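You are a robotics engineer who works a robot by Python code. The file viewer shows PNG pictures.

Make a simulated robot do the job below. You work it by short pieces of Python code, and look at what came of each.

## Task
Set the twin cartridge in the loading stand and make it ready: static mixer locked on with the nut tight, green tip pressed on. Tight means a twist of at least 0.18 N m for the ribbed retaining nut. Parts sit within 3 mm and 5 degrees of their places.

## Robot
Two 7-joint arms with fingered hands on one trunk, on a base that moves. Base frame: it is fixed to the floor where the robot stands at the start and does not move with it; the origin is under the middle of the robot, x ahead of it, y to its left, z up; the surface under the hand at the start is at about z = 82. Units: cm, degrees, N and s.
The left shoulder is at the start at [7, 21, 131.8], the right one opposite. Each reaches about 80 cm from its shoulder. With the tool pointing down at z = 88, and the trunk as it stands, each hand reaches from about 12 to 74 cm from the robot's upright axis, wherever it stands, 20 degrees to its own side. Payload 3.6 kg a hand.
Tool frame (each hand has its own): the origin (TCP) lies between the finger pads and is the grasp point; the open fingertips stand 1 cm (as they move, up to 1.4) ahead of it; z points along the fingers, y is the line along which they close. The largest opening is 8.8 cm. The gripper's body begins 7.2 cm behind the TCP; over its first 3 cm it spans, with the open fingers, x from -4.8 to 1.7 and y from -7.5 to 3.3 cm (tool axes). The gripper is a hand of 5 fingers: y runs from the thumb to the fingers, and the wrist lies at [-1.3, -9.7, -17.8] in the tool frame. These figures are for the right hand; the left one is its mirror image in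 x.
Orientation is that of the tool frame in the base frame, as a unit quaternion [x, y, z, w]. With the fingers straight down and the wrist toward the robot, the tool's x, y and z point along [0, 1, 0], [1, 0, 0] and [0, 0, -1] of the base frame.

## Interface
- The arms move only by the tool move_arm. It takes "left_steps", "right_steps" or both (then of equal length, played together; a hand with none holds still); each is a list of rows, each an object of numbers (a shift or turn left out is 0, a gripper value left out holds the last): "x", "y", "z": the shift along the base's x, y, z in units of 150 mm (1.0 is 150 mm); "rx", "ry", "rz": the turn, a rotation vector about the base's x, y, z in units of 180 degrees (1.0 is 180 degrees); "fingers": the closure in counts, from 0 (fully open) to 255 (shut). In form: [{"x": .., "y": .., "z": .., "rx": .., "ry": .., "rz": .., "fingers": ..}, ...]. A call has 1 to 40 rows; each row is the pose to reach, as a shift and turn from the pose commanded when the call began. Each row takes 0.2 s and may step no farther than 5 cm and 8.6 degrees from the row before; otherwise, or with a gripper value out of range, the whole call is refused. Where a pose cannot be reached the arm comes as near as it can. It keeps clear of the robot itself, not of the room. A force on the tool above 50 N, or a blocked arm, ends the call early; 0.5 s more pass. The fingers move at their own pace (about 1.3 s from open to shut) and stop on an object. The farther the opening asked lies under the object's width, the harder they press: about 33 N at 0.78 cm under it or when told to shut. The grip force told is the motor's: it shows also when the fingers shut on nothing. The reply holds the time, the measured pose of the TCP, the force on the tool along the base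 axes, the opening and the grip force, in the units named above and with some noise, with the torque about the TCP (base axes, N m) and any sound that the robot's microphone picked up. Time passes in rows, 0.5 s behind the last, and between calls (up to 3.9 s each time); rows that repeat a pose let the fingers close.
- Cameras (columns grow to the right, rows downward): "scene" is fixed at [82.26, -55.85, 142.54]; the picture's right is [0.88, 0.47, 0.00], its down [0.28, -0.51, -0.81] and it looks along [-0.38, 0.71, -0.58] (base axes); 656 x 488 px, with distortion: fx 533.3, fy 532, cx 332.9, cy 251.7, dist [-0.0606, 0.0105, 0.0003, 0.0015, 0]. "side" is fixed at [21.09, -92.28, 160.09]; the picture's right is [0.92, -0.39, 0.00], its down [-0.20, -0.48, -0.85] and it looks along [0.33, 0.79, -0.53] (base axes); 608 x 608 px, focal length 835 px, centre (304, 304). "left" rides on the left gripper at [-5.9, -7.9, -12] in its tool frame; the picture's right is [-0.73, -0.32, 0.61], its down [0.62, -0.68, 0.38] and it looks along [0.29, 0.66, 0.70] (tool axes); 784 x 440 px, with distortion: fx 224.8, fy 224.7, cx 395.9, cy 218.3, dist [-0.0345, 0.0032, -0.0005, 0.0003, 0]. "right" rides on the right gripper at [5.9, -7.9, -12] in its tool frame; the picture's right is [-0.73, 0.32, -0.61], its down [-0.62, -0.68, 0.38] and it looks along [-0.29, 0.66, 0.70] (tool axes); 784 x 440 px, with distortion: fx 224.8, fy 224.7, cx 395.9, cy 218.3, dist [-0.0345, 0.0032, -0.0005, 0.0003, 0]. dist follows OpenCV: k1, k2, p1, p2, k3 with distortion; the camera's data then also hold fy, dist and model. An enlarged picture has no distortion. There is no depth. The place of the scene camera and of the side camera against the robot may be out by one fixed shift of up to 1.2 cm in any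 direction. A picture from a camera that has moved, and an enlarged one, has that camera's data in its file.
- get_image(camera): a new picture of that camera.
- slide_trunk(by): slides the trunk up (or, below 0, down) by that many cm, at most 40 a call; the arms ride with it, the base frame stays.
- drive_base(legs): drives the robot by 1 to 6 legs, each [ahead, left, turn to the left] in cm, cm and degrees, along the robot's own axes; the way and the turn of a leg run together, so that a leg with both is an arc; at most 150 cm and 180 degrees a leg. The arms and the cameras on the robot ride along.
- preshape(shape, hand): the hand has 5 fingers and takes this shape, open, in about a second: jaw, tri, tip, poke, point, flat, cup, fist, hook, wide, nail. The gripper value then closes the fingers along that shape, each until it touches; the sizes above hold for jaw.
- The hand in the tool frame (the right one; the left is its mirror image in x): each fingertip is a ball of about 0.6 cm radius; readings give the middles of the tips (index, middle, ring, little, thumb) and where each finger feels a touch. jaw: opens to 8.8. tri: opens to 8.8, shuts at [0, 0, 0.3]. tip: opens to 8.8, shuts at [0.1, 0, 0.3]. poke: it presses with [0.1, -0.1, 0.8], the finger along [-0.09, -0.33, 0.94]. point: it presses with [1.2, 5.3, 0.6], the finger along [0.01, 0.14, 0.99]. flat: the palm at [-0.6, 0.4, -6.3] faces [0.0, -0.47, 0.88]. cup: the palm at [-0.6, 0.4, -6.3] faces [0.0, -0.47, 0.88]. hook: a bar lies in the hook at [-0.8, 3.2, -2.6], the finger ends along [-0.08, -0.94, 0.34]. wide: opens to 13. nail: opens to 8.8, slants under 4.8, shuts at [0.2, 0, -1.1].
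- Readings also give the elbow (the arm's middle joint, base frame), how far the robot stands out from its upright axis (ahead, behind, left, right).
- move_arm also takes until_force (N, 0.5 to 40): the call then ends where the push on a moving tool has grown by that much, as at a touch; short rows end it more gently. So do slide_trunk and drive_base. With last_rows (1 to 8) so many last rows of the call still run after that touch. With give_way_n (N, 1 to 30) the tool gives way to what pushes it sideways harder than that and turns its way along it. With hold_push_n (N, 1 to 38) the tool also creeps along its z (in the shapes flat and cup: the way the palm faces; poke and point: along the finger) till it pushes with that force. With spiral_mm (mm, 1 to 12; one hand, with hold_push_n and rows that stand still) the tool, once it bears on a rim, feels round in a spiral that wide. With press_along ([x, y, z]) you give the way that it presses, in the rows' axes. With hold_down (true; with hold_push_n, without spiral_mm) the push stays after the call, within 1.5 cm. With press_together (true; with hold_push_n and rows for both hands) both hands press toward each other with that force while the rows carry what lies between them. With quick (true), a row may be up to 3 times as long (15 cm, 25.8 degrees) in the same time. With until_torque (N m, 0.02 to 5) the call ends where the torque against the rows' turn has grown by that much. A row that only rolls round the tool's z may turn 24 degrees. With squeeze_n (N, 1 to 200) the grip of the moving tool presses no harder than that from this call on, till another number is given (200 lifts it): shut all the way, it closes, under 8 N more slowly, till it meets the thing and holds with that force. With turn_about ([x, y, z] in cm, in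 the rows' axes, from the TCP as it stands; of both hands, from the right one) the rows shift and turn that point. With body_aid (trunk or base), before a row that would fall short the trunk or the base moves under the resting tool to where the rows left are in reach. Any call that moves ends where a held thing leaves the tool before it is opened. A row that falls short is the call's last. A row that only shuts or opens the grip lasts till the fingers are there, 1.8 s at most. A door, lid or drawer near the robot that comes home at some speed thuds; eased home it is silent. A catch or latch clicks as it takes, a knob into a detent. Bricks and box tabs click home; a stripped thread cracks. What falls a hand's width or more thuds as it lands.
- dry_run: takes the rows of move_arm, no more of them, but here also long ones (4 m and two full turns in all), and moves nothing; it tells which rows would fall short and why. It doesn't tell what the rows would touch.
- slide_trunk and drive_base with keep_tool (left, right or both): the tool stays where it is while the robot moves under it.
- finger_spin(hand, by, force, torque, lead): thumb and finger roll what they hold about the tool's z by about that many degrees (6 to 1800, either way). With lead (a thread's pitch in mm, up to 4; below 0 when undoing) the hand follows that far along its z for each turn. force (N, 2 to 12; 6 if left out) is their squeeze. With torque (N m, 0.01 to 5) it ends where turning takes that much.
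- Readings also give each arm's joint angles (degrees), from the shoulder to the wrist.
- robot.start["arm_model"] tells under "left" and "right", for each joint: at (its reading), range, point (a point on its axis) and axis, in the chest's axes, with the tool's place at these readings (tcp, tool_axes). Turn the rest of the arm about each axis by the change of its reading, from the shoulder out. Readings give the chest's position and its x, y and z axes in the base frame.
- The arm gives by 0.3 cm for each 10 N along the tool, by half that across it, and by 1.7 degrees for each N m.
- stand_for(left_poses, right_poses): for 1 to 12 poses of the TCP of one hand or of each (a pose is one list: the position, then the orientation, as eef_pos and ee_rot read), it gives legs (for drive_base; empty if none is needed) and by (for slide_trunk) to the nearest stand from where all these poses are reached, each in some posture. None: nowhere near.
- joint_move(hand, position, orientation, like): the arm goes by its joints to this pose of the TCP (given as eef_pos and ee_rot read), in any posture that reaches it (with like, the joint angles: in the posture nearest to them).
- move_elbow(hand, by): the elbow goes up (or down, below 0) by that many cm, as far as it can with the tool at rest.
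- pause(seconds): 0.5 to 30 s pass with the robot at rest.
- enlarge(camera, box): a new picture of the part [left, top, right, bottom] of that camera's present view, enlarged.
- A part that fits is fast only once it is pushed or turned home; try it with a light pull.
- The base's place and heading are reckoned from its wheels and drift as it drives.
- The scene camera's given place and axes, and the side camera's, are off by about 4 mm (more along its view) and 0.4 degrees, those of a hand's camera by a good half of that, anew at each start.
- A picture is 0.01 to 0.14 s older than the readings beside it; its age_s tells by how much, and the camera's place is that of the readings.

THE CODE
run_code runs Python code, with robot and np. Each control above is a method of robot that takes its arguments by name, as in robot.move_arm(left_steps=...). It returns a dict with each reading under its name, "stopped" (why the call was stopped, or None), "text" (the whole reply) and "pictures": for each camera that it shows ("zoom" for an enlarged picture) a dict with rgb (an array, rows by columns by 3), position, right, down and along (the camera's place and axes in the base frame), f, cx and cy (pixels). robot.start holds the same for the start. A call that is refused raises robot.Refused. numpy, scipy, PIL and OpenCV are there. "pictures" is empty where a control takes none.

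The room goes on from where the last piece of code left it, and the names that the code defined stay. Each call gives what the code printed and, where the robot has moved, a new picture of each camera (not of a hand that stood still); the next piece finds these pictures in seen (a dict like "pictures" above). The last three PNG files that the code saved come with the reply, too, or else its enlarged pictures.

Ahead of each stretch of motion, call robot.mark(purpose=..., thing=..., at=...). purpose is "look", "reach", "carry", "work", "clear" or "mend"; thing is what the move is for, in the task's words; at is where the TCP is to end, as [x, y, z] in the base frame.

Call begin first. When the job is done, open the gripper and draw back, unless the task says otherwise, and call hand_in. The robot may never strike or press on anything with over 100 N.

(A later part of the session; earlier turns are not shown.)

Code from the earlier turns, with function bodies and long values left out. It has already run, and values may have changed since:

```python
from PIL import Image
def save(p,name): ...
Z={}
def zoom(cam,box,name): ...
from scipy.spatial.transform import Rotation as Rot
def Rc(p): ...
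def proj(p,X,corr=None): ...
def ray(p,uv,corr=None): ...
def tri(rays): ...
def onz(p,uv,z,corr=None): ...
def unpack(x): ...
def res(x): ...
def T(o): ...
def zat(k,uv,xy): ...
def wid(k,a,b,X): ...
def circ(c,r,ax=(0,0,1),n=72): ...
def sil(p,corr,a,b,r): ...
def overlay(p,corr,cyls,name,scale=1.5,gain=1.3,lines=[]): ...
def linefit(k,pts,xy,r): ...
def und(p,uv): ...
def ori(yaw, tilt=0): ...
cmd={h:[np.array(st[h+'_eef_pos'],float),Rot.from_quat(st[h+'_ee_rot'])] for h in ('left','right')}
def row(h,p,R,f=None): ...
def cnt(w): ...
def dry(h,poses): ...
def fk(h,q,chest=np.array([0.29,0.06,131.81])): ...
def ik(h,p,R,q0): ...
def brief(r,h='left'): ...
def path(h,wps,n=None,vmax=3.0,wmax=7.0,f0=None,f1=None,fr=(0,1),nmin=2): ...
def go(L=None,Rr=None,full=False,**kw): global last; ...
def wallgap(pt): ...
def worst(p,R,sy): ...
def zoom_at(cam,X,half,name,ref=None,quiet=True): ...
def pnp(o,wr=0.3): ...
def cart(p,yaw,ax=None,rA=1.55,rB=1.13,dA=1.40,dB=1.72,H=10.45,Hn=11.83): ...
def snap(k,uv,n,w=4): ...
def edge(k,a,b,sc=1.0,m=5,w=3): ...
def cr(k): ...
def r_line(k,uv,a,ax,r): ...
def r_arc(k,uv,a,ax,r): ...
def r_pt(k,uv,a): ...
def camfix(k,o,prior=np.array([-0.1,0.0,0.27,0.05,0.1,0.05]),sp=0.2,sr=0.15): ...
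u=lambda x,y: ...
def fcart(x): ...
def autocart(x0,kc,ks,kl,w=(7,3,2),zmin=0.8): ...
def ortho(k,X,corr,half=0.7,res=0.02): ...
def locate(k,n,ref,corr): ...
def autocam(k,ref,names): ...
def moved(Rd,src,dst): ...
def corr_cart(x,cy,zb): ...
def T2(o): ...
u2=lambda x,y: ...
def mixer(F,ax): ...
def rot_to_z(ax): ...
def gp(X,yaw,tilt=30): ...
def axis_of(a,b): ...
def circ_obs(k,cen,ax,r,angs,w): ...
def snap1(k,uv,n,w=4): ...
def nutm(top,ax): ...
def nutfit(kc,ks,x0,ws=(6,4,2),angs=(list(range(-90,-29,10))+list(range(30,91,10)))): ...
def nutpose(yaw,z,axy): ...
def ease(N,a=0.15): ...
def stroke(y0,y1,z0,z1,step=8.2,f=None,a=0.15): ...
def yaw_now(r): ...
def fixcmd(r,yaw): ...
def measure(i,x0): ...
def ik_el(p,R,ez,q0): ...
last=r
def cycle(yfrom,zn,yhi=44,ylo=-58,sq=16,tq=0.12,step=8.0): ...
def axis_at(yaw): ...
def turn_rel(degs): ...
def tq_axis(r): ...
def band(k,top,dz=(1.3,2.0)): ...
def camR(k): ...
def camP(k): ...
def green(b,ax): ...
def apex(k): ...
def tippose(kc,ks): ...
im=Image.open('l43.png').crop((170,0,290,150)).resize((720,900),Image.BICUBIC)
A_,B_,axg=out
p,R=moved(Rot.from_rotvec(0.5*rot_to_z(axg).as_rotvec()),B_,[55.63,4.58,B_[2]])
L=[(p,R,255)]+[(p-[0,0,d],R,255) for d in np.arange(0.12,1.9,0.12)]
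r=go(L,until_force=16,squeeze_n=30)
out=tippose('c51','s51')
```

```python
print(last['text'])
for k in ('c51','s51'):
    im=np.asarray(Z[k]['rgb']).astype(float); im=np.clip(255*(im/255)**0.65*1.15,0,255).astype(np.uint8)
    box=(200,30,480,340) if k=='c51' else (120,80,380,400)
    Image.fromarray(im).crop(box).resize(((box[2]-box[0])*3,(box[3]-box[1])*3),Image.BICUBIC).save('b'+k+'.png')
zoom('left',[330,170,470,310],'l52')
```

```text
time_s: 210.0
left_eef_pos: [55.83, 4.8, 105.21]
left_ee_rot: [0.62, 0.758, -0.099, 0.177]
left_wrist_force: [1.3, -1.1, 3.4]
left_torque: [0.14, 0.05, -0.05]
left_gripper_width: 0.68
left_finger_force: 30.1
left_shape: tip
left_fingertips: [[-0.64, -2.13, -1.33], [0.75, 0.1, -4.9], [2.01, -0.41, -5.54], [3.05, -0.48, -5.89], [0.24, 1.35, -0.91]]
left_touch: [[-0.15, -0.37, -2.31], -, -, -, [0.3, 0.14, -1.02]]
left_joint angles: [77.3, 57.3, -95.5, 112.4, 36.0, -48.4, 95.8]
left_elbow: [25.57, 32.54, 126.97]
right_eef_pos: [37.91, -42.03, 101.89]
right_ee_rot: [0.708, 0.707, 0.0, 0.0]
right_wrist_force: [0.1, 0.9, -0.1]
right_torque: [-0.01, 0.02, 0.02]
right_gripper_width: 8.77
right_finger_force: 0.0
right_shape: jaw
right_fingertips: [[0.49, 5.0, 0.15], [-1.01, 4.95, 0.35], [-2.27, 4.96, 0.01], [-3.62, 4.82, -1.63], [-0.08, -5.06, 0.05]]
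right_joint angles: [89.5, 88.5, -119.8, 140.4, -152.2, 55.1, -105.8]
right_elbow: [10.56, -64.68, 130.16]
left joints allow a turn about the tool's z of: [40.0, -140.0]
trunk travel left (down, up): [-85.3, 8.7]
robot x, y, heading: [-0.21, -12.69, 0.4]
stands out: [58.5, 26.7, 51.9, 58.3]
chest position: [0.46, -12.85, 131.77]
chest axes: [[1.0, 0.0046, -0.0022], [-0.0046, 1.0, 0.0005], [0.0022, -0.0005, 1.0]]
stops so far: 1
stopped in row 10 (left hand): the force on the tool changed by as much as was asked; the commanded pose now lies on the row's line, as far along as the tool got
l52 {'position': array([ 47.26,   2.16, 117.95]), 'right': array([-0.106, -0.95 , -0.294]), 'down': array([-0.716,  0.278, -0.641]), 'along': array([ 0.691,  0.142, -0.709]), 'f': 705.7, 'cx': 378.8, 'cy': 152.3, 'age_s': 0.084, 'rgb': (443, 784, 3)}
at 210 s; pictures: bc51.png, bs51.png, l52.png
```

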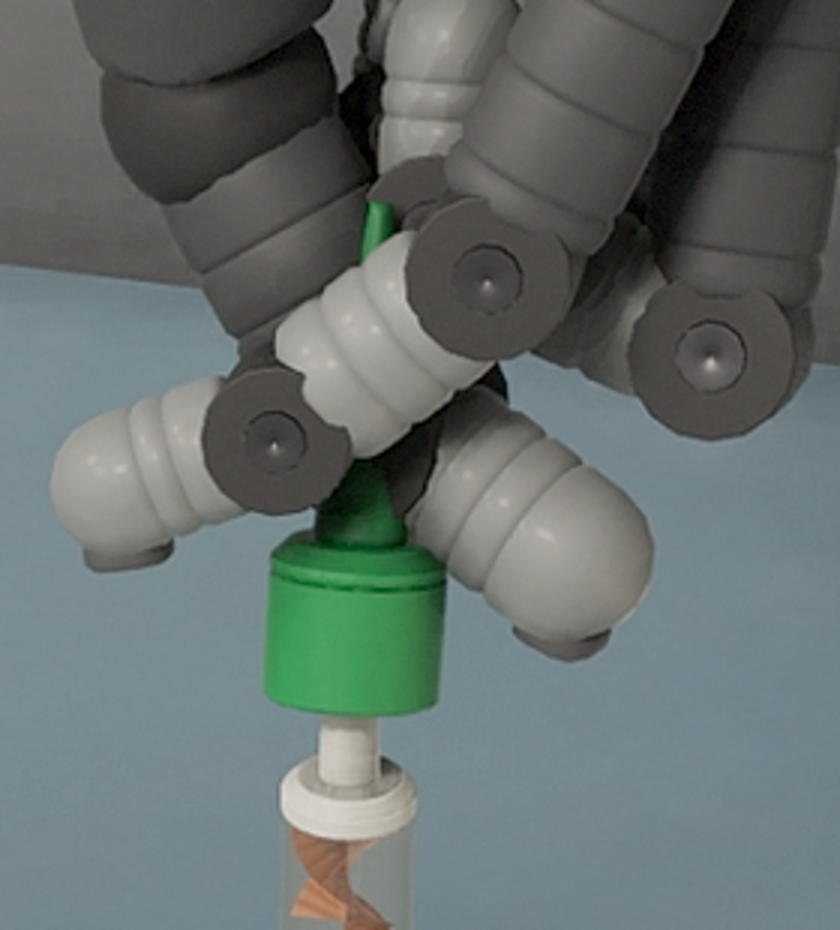

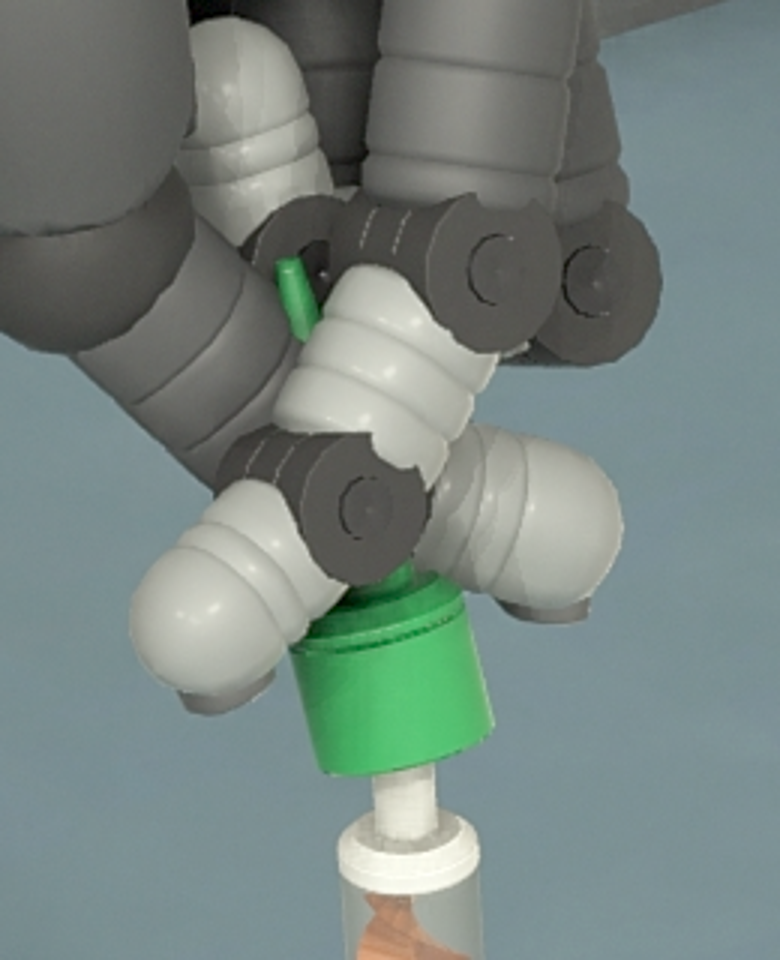

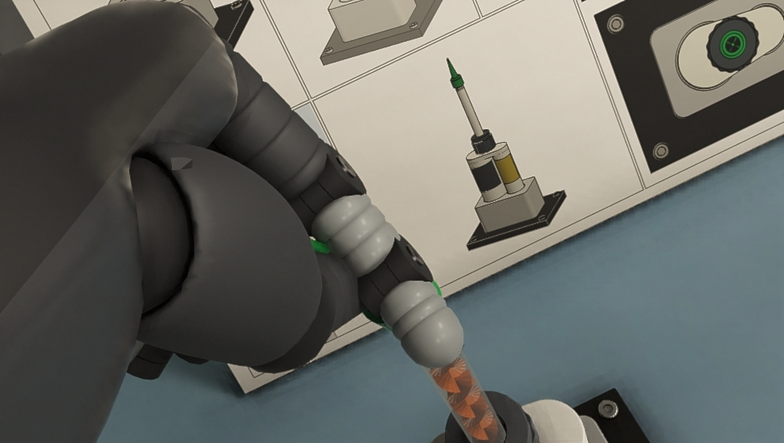

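```python
AP,e=T2({'c51':(326.3,98),'s51':(215.7,167)}); print('apex',AP,e)
HB_,e=T2({'c51':(317,259),'s51':(254.7,326)}); print('hub bottom',HB_,e)
MS2,e=T2({'c51':(316,291.5),'s51':(255.5,361)}); print('shoulder',MS2,e)
axg=(AP-HB_)/np.linalg.norm(AP-HB_); print(axg,np.linalg.norm(AP-HB_),np.degrees(np.arccos(axg[2])))
Rt=Rot.from_quat(last['left_ee_rot']); pt=np.array(last['left_eef_pos'])
it,e=T2({'c51':(237,191),'s51':(186.5,286)}); th,e2=T2({'c51':(390,214),'s51':(302,253)})
print('index',it,e,pt+Rt.apply(last['left_fingertips'][0])); print('thumb',th,e2,pt+Rt.apply(last['left_fingertips'][4]))
ro=(pt+Rt.apply(last['left_fingertips'][0])-it+pt+Rt.apply(last['left_fingertips'][4])-th)/2; print('reading-world',ro)
for n,X in (('apex',AP),('hub top',HB_+1.25*axg),('hub bottom',HB_),('shoulder',MS2),('index',it),('thumb',th)): print(n,Rt.inv().apply(X+ro-pt))
zoom_at('scene',[55.6,4.4,97],90,'c52'); zoom_at('side',[55.6,4.4,97],100,'s52')
```

```text
apex [ 54.806   5.892 108.498] [array([ 0.4, -1.3]), array([0.3, 1.3])]
hub bottom [ 55.237   4.762 104.808] [array([ 0.3, -0.9]), array([0.2, 0.9])]
shoulder [ 55.234   4.784 103.879] [array([ 0.2, -0.4]), array([0.1, 0.4])]
[-0.111  0.291  0.95 ] 3.8832583186618286 18.15104670651269
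index [ 53.388   4.094 106.535] [array([ 0.5, -2. ]), array([0.5, 2.1])] [ 53.668   4.262 106.533]
thumb [ 56.742   5.542 106.049] [array([ 0.3, -1. ]), array([0.2, 1. ])] [ 56.973   5.639 106.045]
reading-world [ 0.256  0.132 -0.003]
apex [-0.047 -0.262 -3.58 ]
hub top [ 0.188 -0.313 -0.957]
hub bottom [ 0.3   -0.337  0.287]
shoulder [ 0.684 -0.4    1.131]
index [-0.667 -2.161 -1.32 ]
thumb [ 0.267  1.381 -0.92 ]
at 210 s; pictures: c52.png, s52.png
```

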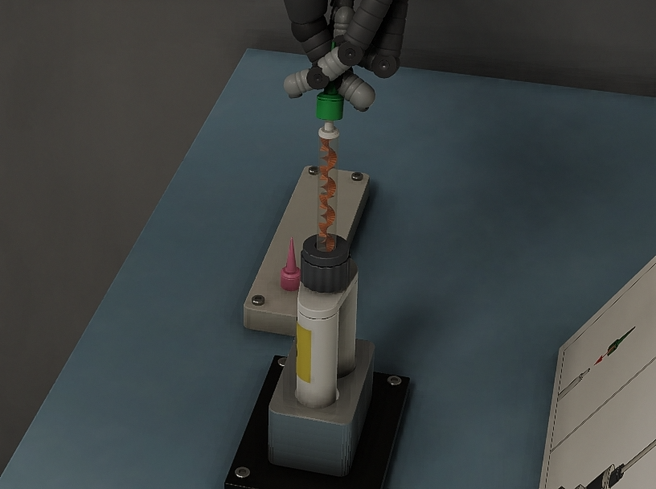

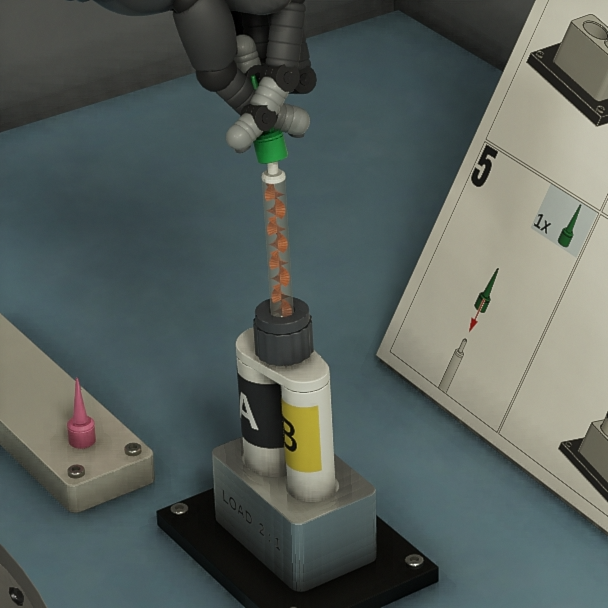

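```python
OFF=np.array([0.25,0.13,0.0])
cmd['left']=[np.array([cmd['left'][0][0],cmd['left'][0][1],105.22]),cmd['left'][1]]; print(cmd['left'][0])
piv=np.array([55.22,4.80,105.1])
Rd=Rot.from_rotvec(0.55*rot_to_z(axg).as_rotvec())
tg=moved(Rd,piv,[55.48,4.62,105.12])
robot.mark(purpose='mend',thing='green tip',at=list(tg[0]))
L=[(a,b) for a,b,_ in path('left',[tg],n=6)]; L+=[L[-1]]*2
r=go(L); print(r['left_fingertips'],r.get('left_touch'),r.get('left_mean force'),r['left_joint angles'])
def look(n):
    zoom_at('left',[55.6,4.5,105],45,f'l{n}'); zoom_at('scene',[55.6,4.5,105.5],41,f'c{n}');zoom_at('side',[55.6,4.5,105.5],51,f's{n}')
    for k in (f'c{n}',f's{n}'):
        im=np.asarray(Z[k]['rgb']).astype(float); im=np.clip(255*(im/255)**0.65*1.15,0,255).astype(np.uint8)
        box=(200,30,480,340) if k[0]=='c' else (140,80,400,400)
        Image.fromarray(im).crop(box).resize(((box[2]-box[0])*3,(box[3]-box[1])*3),Image.BICUBIC).save('b'+k+'.png')
    save(Z[f'l{n}'],f'l{n}.png')
bc=lambda x,y:(200+(x+.5)/3-.5,30+(y+.5)/3-.5); bs=lambda x,y:(140+(x+.5)/3-.5,80+(y+.5)/3-.5)
look(53)
```

```text
[ 55.647   4.694 105.22 ]
t 211.6 stop None | pos [55.83, 4.56, 105.18] F [-0.4, 0.6, 1.4] T [0.06, -0.02, -0.01] w 0.73 gf 30.3
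[[-0.64, -2.04, -1.36], [0.75, 0.1, -4.9], [2.01, -0.41, -5.54], [3.05, -0.48, -5.89], [0.3, 1.24, -0.82]] [[-0.19, -0.29, -2.18], None, None, None, None] [0.18, 0.04, 2.28] [80.7, 52.4, -96.9, 110.8, 40.1, -58.8, 90.7]
at 212 s; pictures: scene, left, side, bc53.png, bs53.png, l53.png
```

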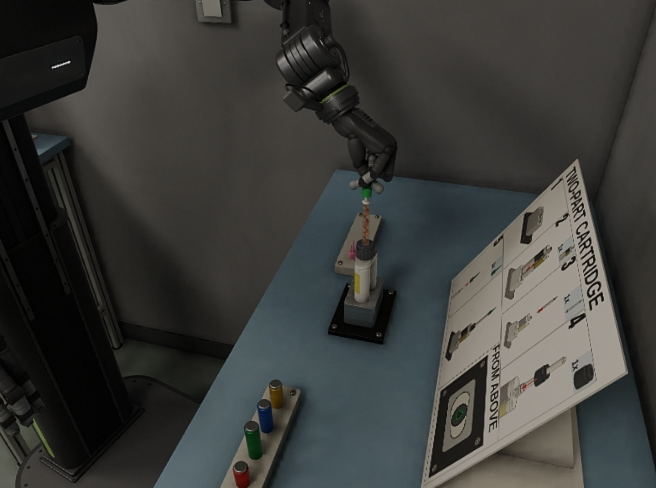

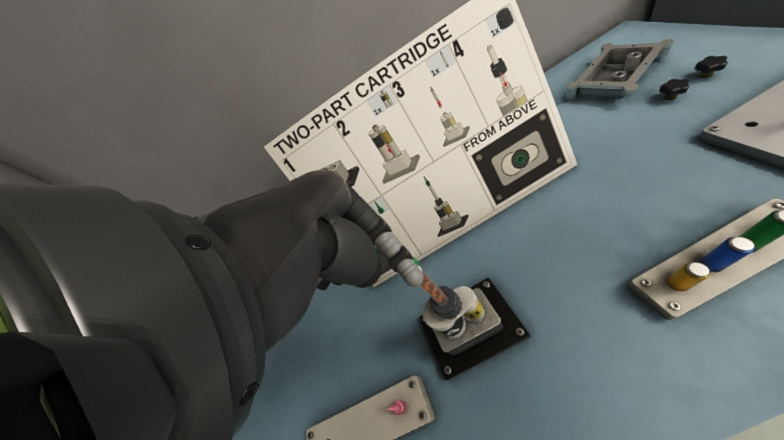

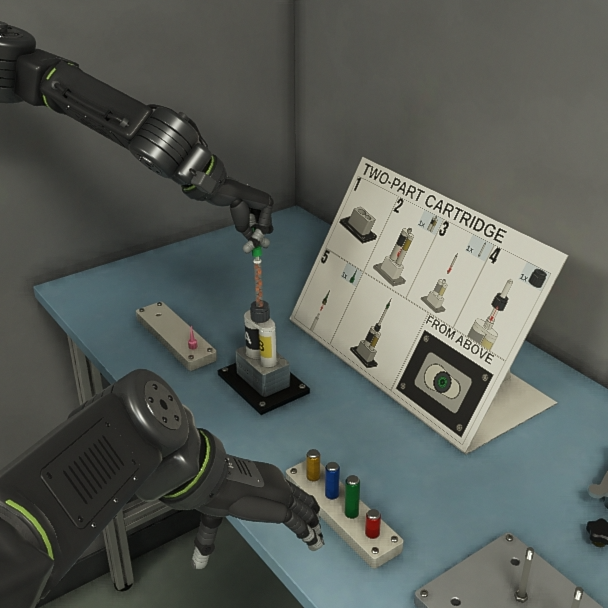

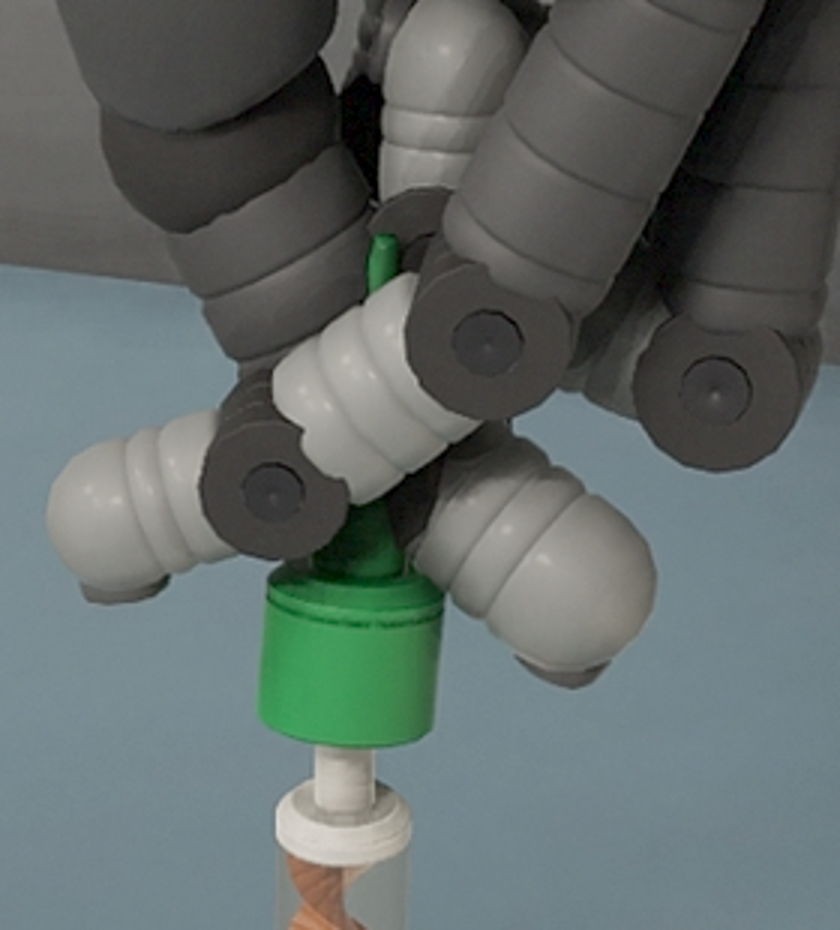

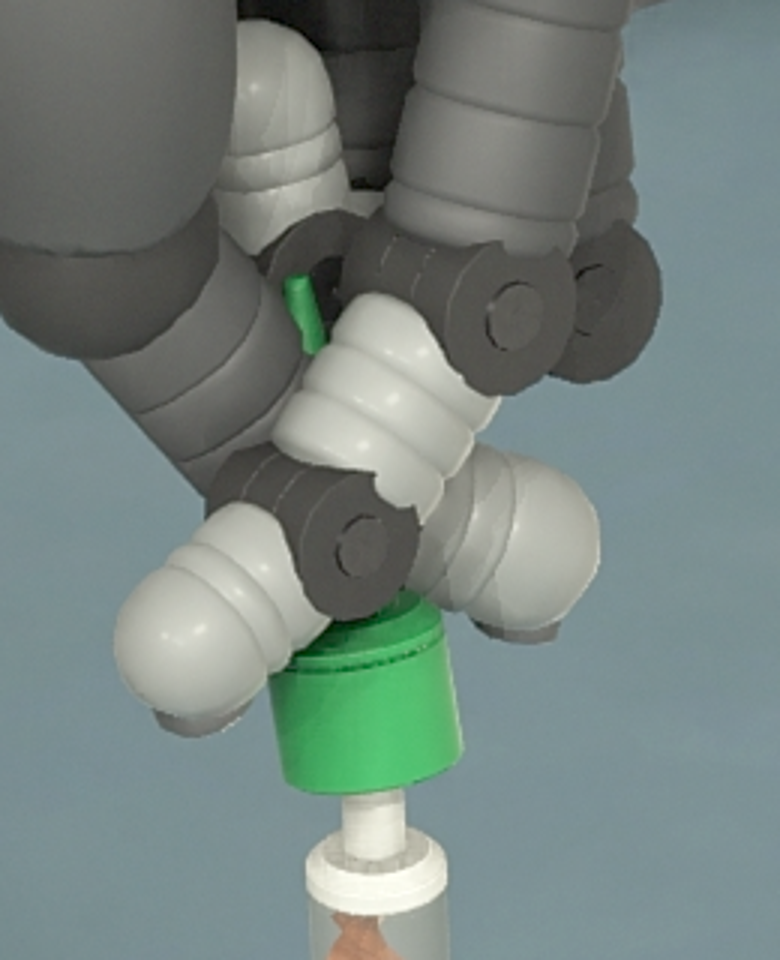

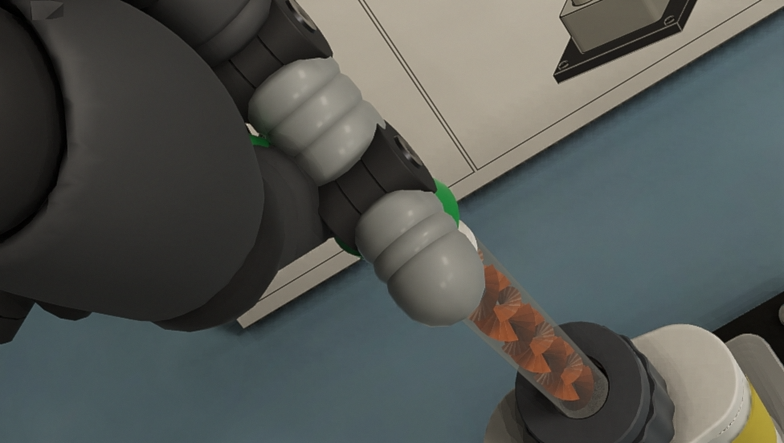

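```python
def tipm(n,ac,as_,hc,hs,mc,ms):
    AP,e=T2({f'c{n}':bc(*ac),f's{n}':bs(*as_)}); HB_,e=T2({f'c{n}':bc(*hc),f's{n}':bs(*hs)}); M,e=T2({f'c{n}':bc(*mc),f's{n}':bs(*ms)})
    ax=(AP-HB_)/np.linalg.norm(AP-HB_); print('apex',AP,'hub',HB_,'shoulder',M,'axis',ax,np.linalg.norm(AP-HB_).round(2),'lean',np.degrees(np.arccos(ax[2])).round(1))
    Rt=Rot.from_quat(last['left_ee_rot']); pt=np.array(last['left_eef_pos'])-OFF
    print('in tool: apex',Rt.inv().apply(AP-pt),'hub',Rt.inv().apply(HB_-pt)); return AP,HB_,M,ax
AP,HB_,M,axg=tipm(53,(385,239),(299,282),(346,717),(374,758),(344,808),(376,855))
```

```text
apex [ 55.151   5.24  108.569] hub [ 55.354   4.415 104.769] shoulder [ 55.353   4.445 103.904] axis [-0.052  0.212  0.976] 3.89 lean 12.6
in tool: apex [ 0.065 -0.114 -3.508] hub [ 0.124 -0.242  0.383]
at 212 s; pictures: none, as the robot has not moved
```

```python
tg=moved(rot_to_z(axg),[55.34,4.46,105.1],[55.58,4.55,105.12])
print(dry('left',[tg,(tg[0]-[0,0,1],tg[1]),(tg[0]+[0,0,4],tg[1])]).split('left fingertips')[0])
robot.mark(purpose='mend',thing='green tip',at=list(tg[0]))
L=[(a,b) for a,b,_ in path('left',[tg],n=6)]; L+=[L[-1]]*2
r=go(L); print(r['left_fingertips'],r.get('left_touch'),r.get('left_mean force'),r['left_joint angles'])
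look(54)
```

```text
every row is in reach

t 213.3 stop None | pos [56.05, 4.56, 105.04] F [0.1, 1.5, 3.1] T [0.04, 0.05, 0.01] w 0.73 gf 30.5
[[-0.75, -2.18, -1.4], [0.75, 0.1, -4.9], [2.01, -0.41, -5.54], [3.05, -0.48, -5.89], [0.3, 1.24, -0.82]] [[-0.24, -0.41, -2.22], None, None, None, [0.31, -0.13, -1.79]] [0.01, 0.62, 2.43] [83.7, 45.9, -98.9, 108.2, 41.9, -70.7, 85.8]
at 213 s; pictures: scene, left, side, bc54.png, bs54.png, l54.png
```

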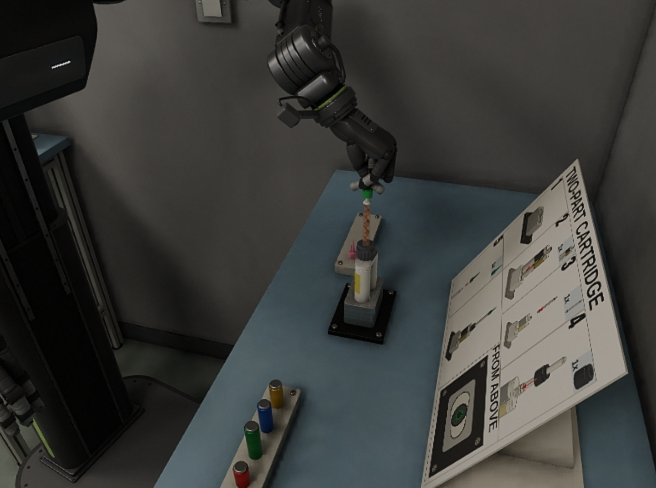

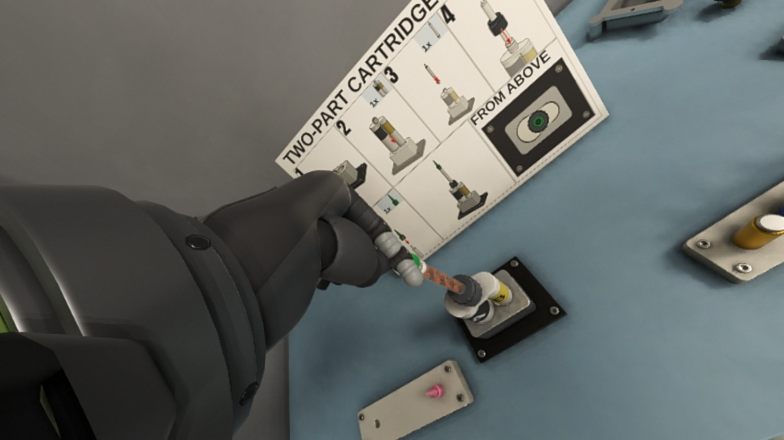

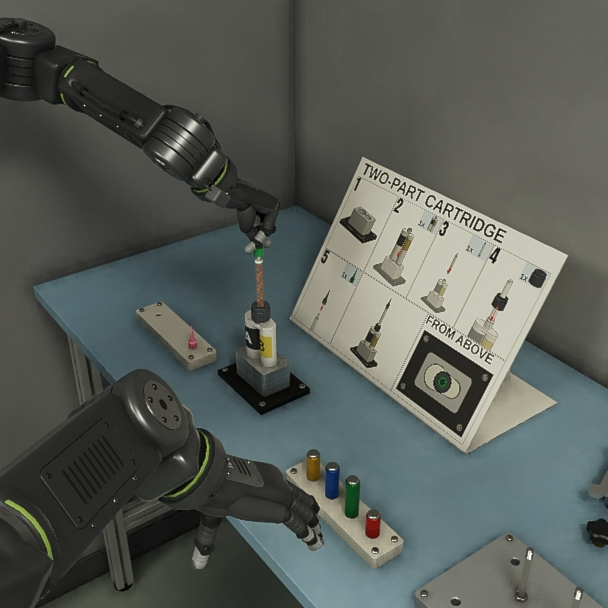

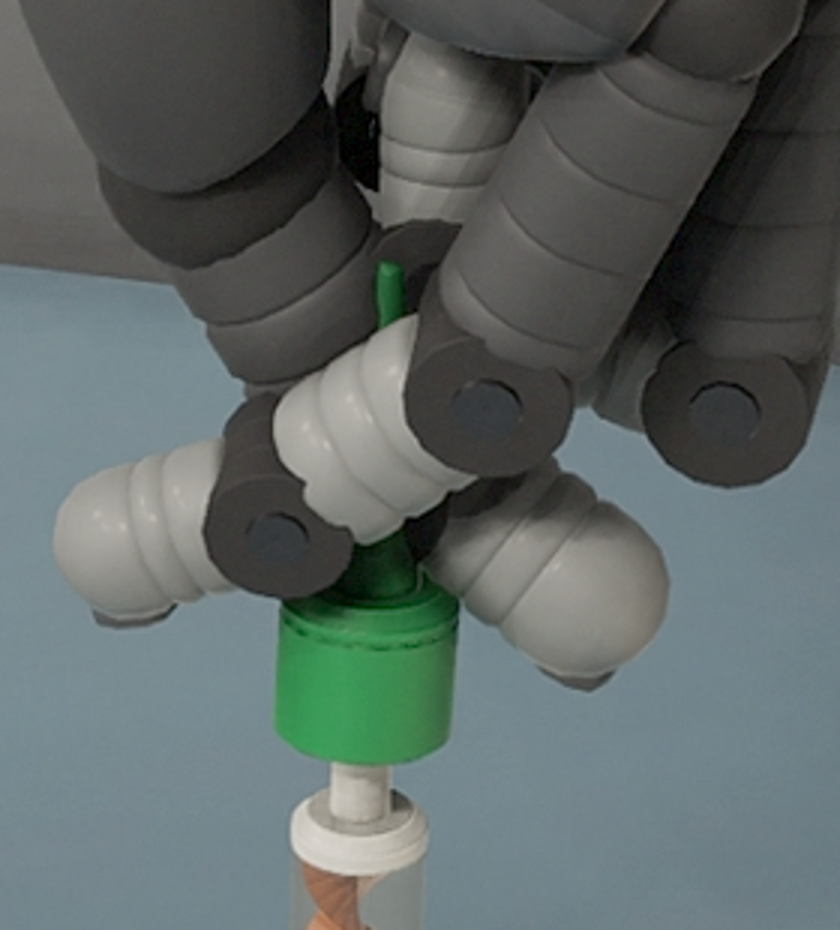

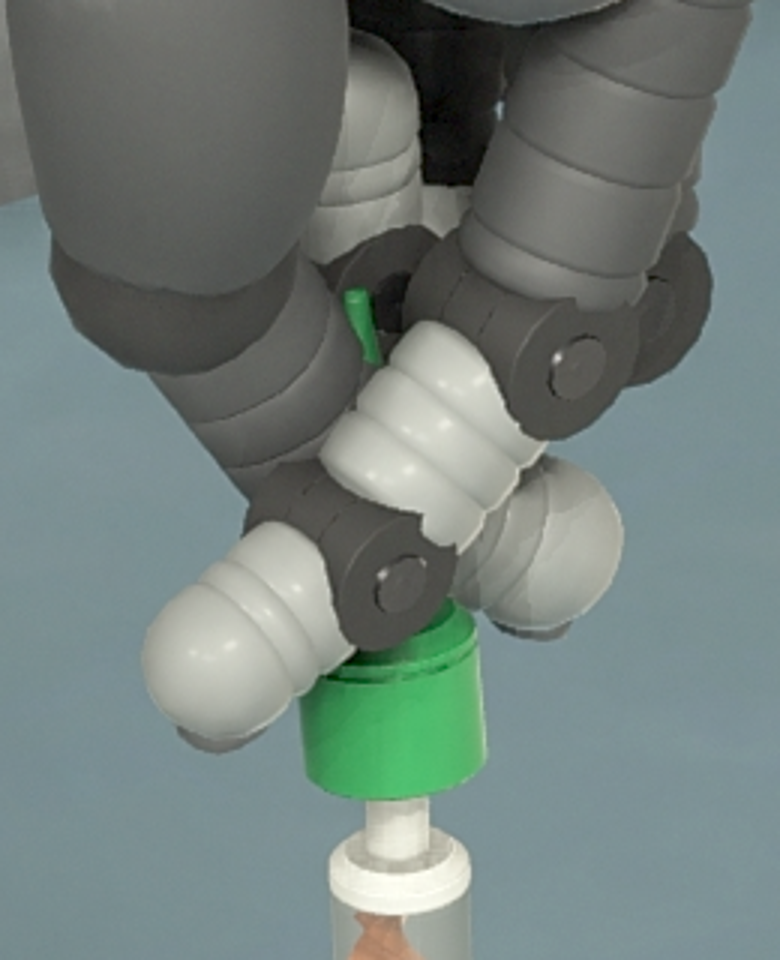

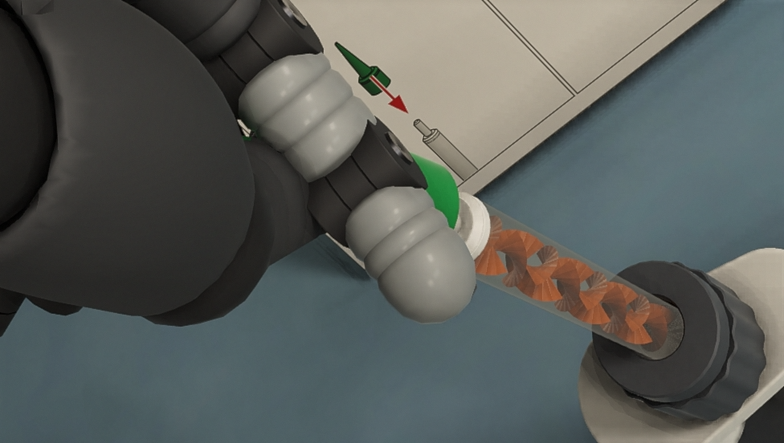

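```python
AP,HB_,M,axg=tipm(54,(390,267),(356,295),(364,728),(395,760),(360,815),(399,855))
```

```text
apex [ 55.433   4.727 108.633] hub [ 55.521   4.401 104.722] shoulder [ 55.521   4.387 103.907] axis [-0.023  0.083  0.996] 3.93 lean 4.9
in tool: apex [ 0.295 -0.181 -3.608] hub [ 0.032 -0.29   0.307]
at 213 s; pictures: none, as the robot has not moved
```

```python
p,R=moved(Rot.from_rotvec(1.1*rot_to_z(axg).as_rotvec()),[55.52,4.41,105.1],[55.59,4.53,105.1])
robot.mark(purpose='work',thing='green tip',at=list(p-[0,0,0.7]))
L=[(a,b) for a,b,_ in path('left',[(p,R)],n=3)]+[(p,R)]+[(p-[0,0,d],R) for d in np.arange(0.1,1.35,0.1)]
r=go(L,until_force=8); print(r['left_fingertips'],r.get('left_touch')); print(r['text'][-330:])
if r['stopped']: cmd['left']=[np.array([p[0],p[1],r['left_eef_pos'][2]-0.03*r['left_wrist_force'][2]+0.1]),R]
look(55)
```

```text
t 216.6 stop stopped in row 14 (left hand): the force on the tool changed by as much as was asked; the commanded pose now lies on the row's line, as far along as the tool got | pos [56.12, 4.77, 104.74] F [-0.6, 0.3, 2.4] T [-0.01, 0.0, 0.04] w 0.69 gf 30.0
[[-0.67, -2.37, -1.48], [0.75, 0.1, -4.9], [2.01, -0.41, -5.54], [3.05, -0.48, -5.89], [0.3, 1.24, -0.82]] [[-0.22, -0.41, -2.4], None, None, None, [0.3, -0.24, -1.71]]
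 out: [59.9, 26.7, 46.4, 58.3]
chest position: [0.44, -12.87, 131.81]
chest axes: [[1.0, 0.0045, -0.002], [-0.0045, 1.0, 0.0006], [0.002, -0.0006, 1.0]]
stops so far: 1
stopped in row 14 (left hand): the force on the tool changed by as much as was asked; the commanded pose now lies on the row's line, as far along as the tool got
at 217 s; pictures: scene, left, side, bc55.png, bs55.png, l55.png
```

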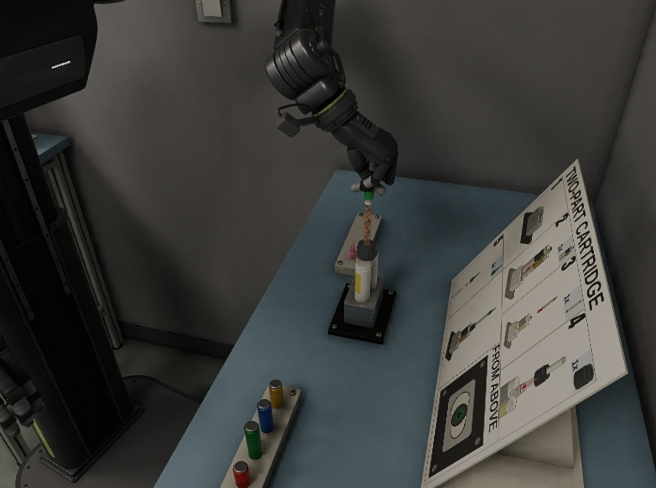

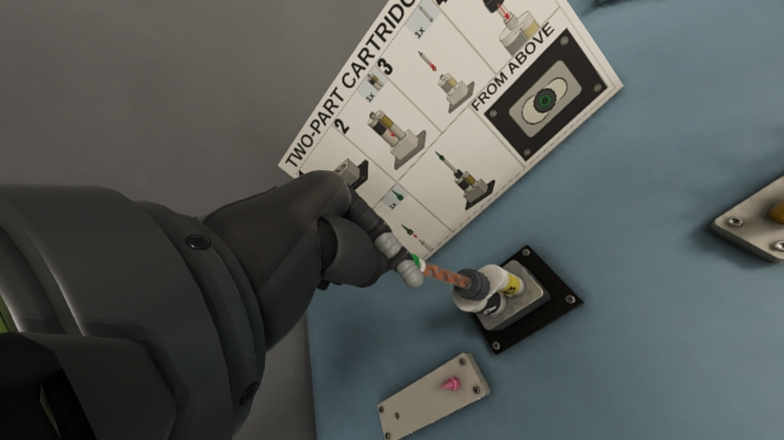

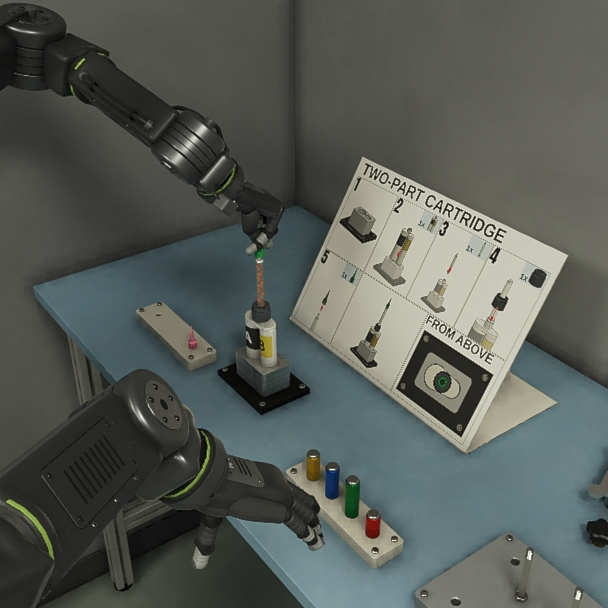

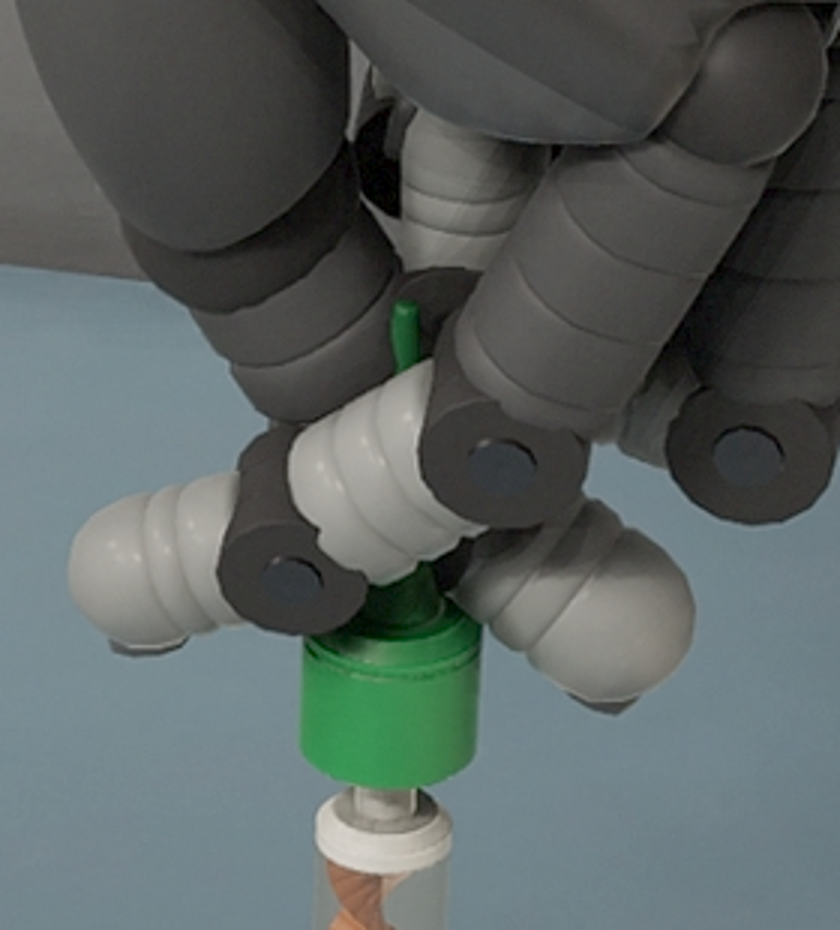

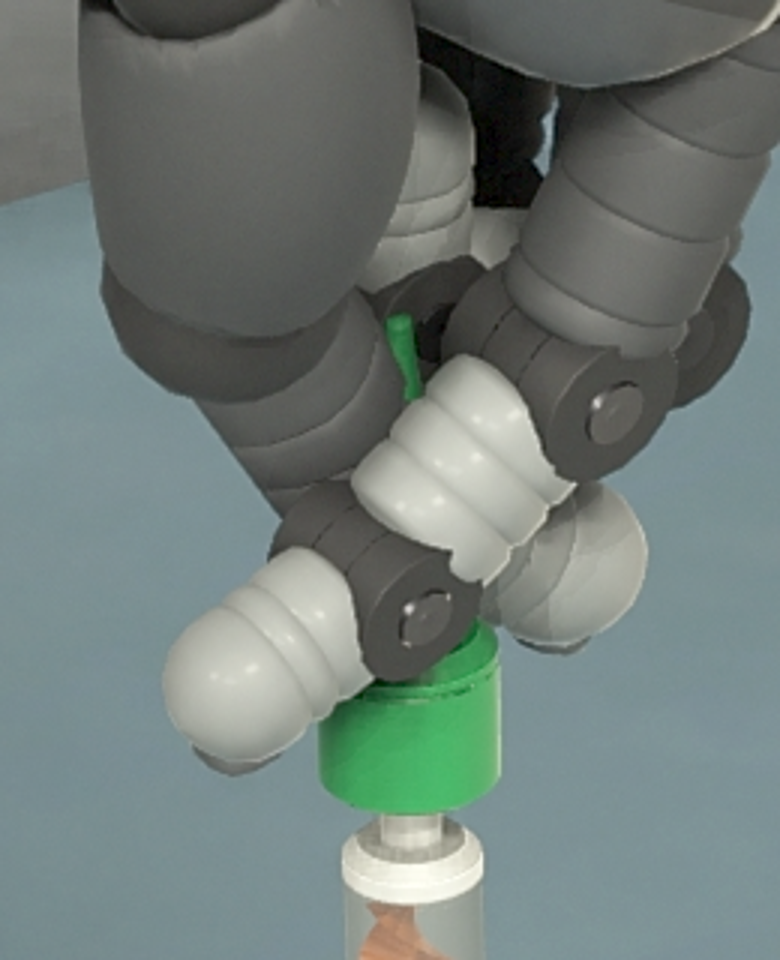

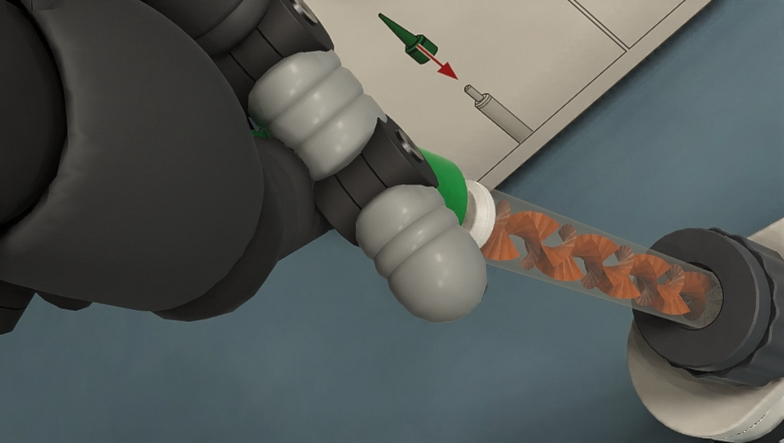

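```python
AP,HB_,M,axg=tipm(55,(406,305),(399,320),(388,745),(409,772),(384,813),(412,848))
p,R=cmd['left']
L=[(p-[0,0,d],R) for d in np.arange(0.1,1.55,0.1)]
r=go(L,until_force=14); print(r['left_fingertips'],r.get('left_touch')); print(r['text'][-330:])
if r['stopped']: cmd['left']=[np.array([p[0],p[1],r['left_eef_pos'][2]-0.03*r['left_wrist_force'][2]+0.1]),R]
look(56)
```

```text
apex [ 55.69    4.484 108.481] hub [ 55.677   4.531 104.53 ] shoulder [ 55.672   4.514 103.886] axis [ 0.003 -0.012  1.   ] 3.95 lean 0.7
in tool: apex [ 0.172 -0.125 -3.742] hub [-0.085 -0.215  0.199]
t 220.0 stop stopped in row 15 (left hand): the force on the tool changed by as much as was asked; the commanded pose now lies on the row's line, as far along as the tool got | pos [56.36, 4.81, 104.3] F [-0.9, 1.0, 3.8] T [0.01, -0.01, 0.0] w 0.69 gf 30.1
[[-0.67, -2.37, -1.48], [0.75, 0.1, -4.9], [2.01, -0.41, -5.54], [3.05, -0.48, -5.89], [0.3, 1.24, -0.82]] [[-0.19, -0.4, -2.33], None, None, None, None]
6.7, 46.4, 58.3]
chest position: [0.44, -12.86, 131.81]
chest axes: [[1.0, 0.0044, -0.0019], [-0.0044, 1.0, 0.0005], [0.0019, -0.0005, 1.0]]
heard: snap
stops so far: 1
stopped in row 15 (left hand): the force on the tool changed by as much as was asked; the commanded pose now lies on the row's line, as far along as the tool got
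at 220 s; pictures: scene, left, side, bc56.png, bs56.png, l56.png
```

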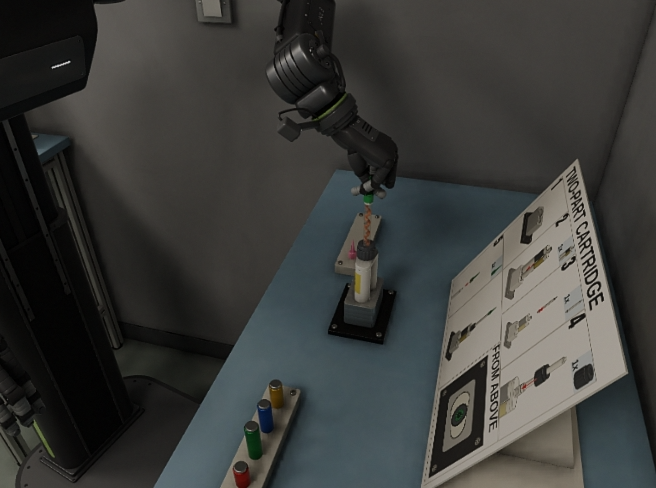

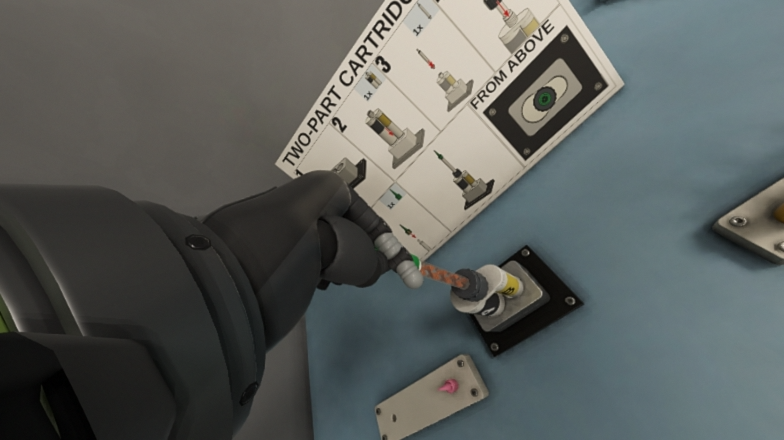

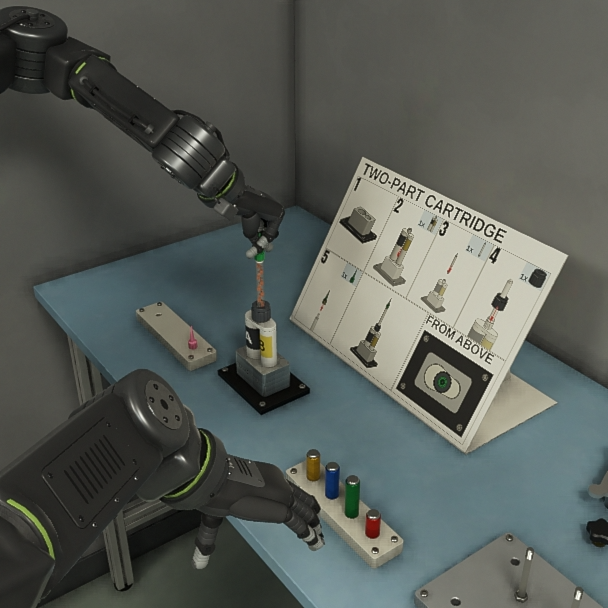

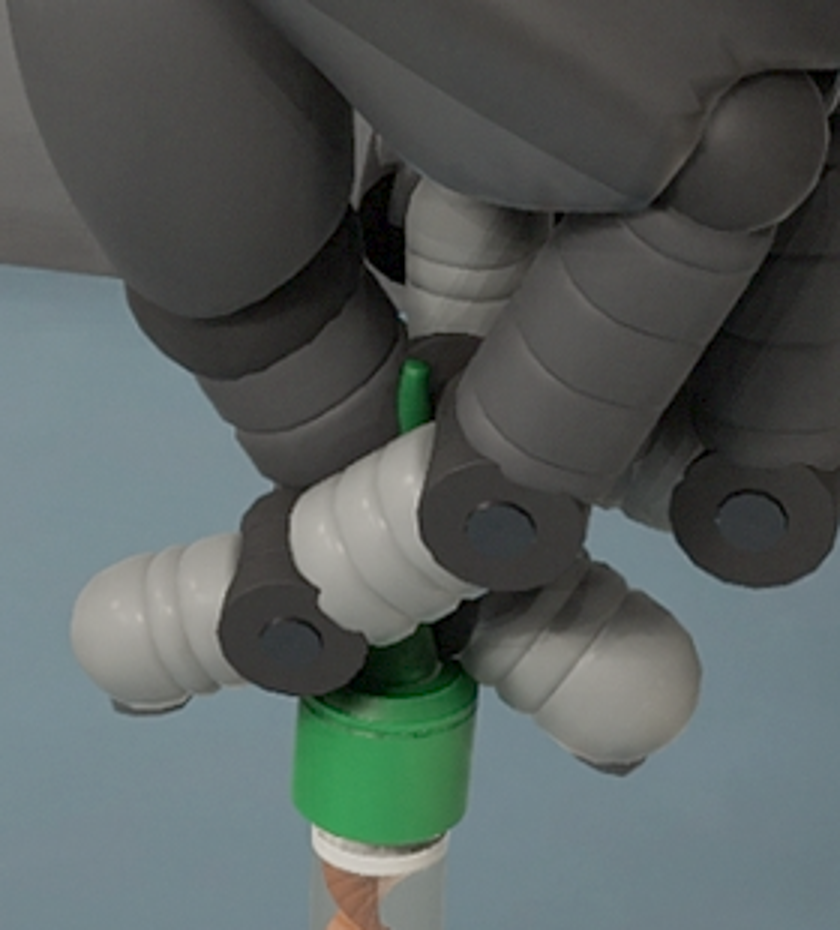

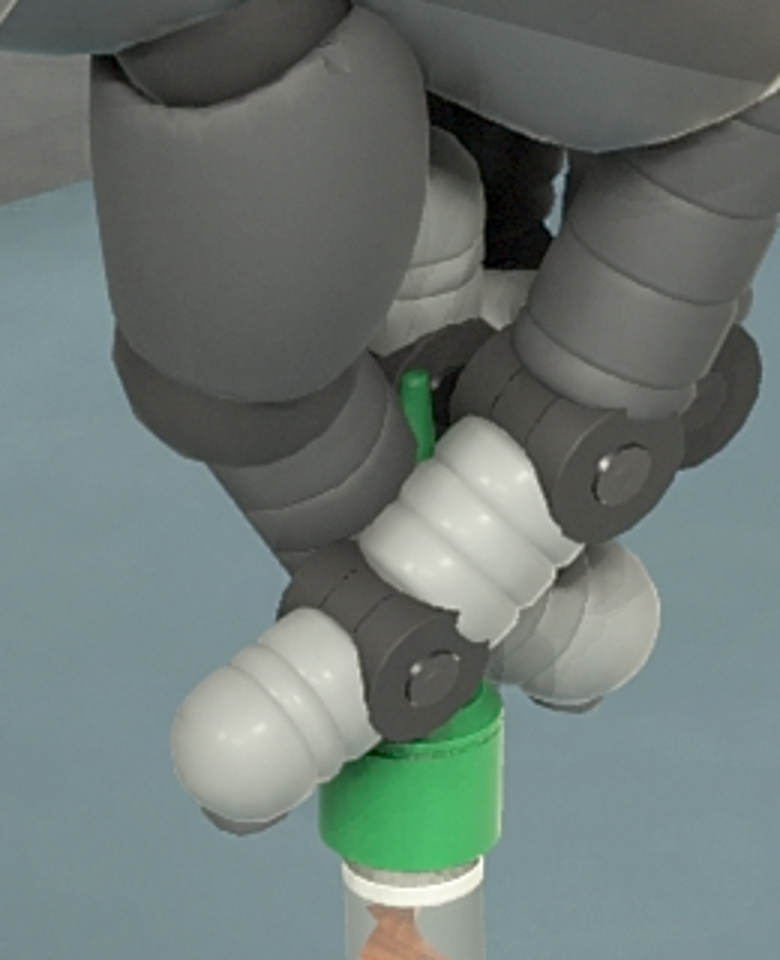

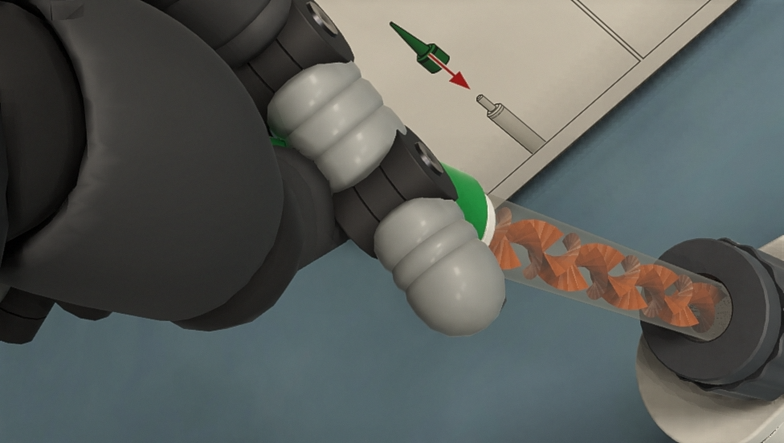

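```python
AP,HB_,M,axg=tipm(56,(416,364),(415,375),(380,803),(409,830),(379,816),(412,851))
p,R=cmd['left']
robot.mark(purpose='clear',thing='green tip',at=list(p+[0,0,1.2]))
L=[(p+[0,0,d],R,255) for d in (0.08,0.16,0.24,0.24,0.24)]
r=go(L,squeeze_n=15); print(r['left_fingertips'],r.get('left_touch'),r.get('left_mean force'),[l for l in r['text'].split('\n') if 'heard' in l])
look(57)
```

```text
apex [ 55.801   4.471 107.998] hub [ 55.651   4.487 104.027] shoulder [ 55.654   4.461 103.886] axis [ 0.038 -0.004  0.999] 3.97 lean 2.2
in tool: apex [ 0.146 -0.246 -3.706] hub [-0.121 -0.495  0.252]
t 221.4 stop None | pos [56.25, 4.78, 104.49] F [0.1, 0.8, 2.5] T [0.02, -0.04, -0.01] w 0.44 gf 15.0
[[-0.59, -2.0, -1.12], [0.86, 0.1, -4.84], [2.01, -0.41, -5.54], [3.05, -0.48, -5.89], [0.52, 1.1, -0.58]] [[-0.18, -0.34, -1.95], None, None, None, [0.32, 0.13, -0.78]] [0.39, 0.84, 2.02] []
at 221 s; pictures: scene, side, bc57.png, bs57.png, l57.png
```

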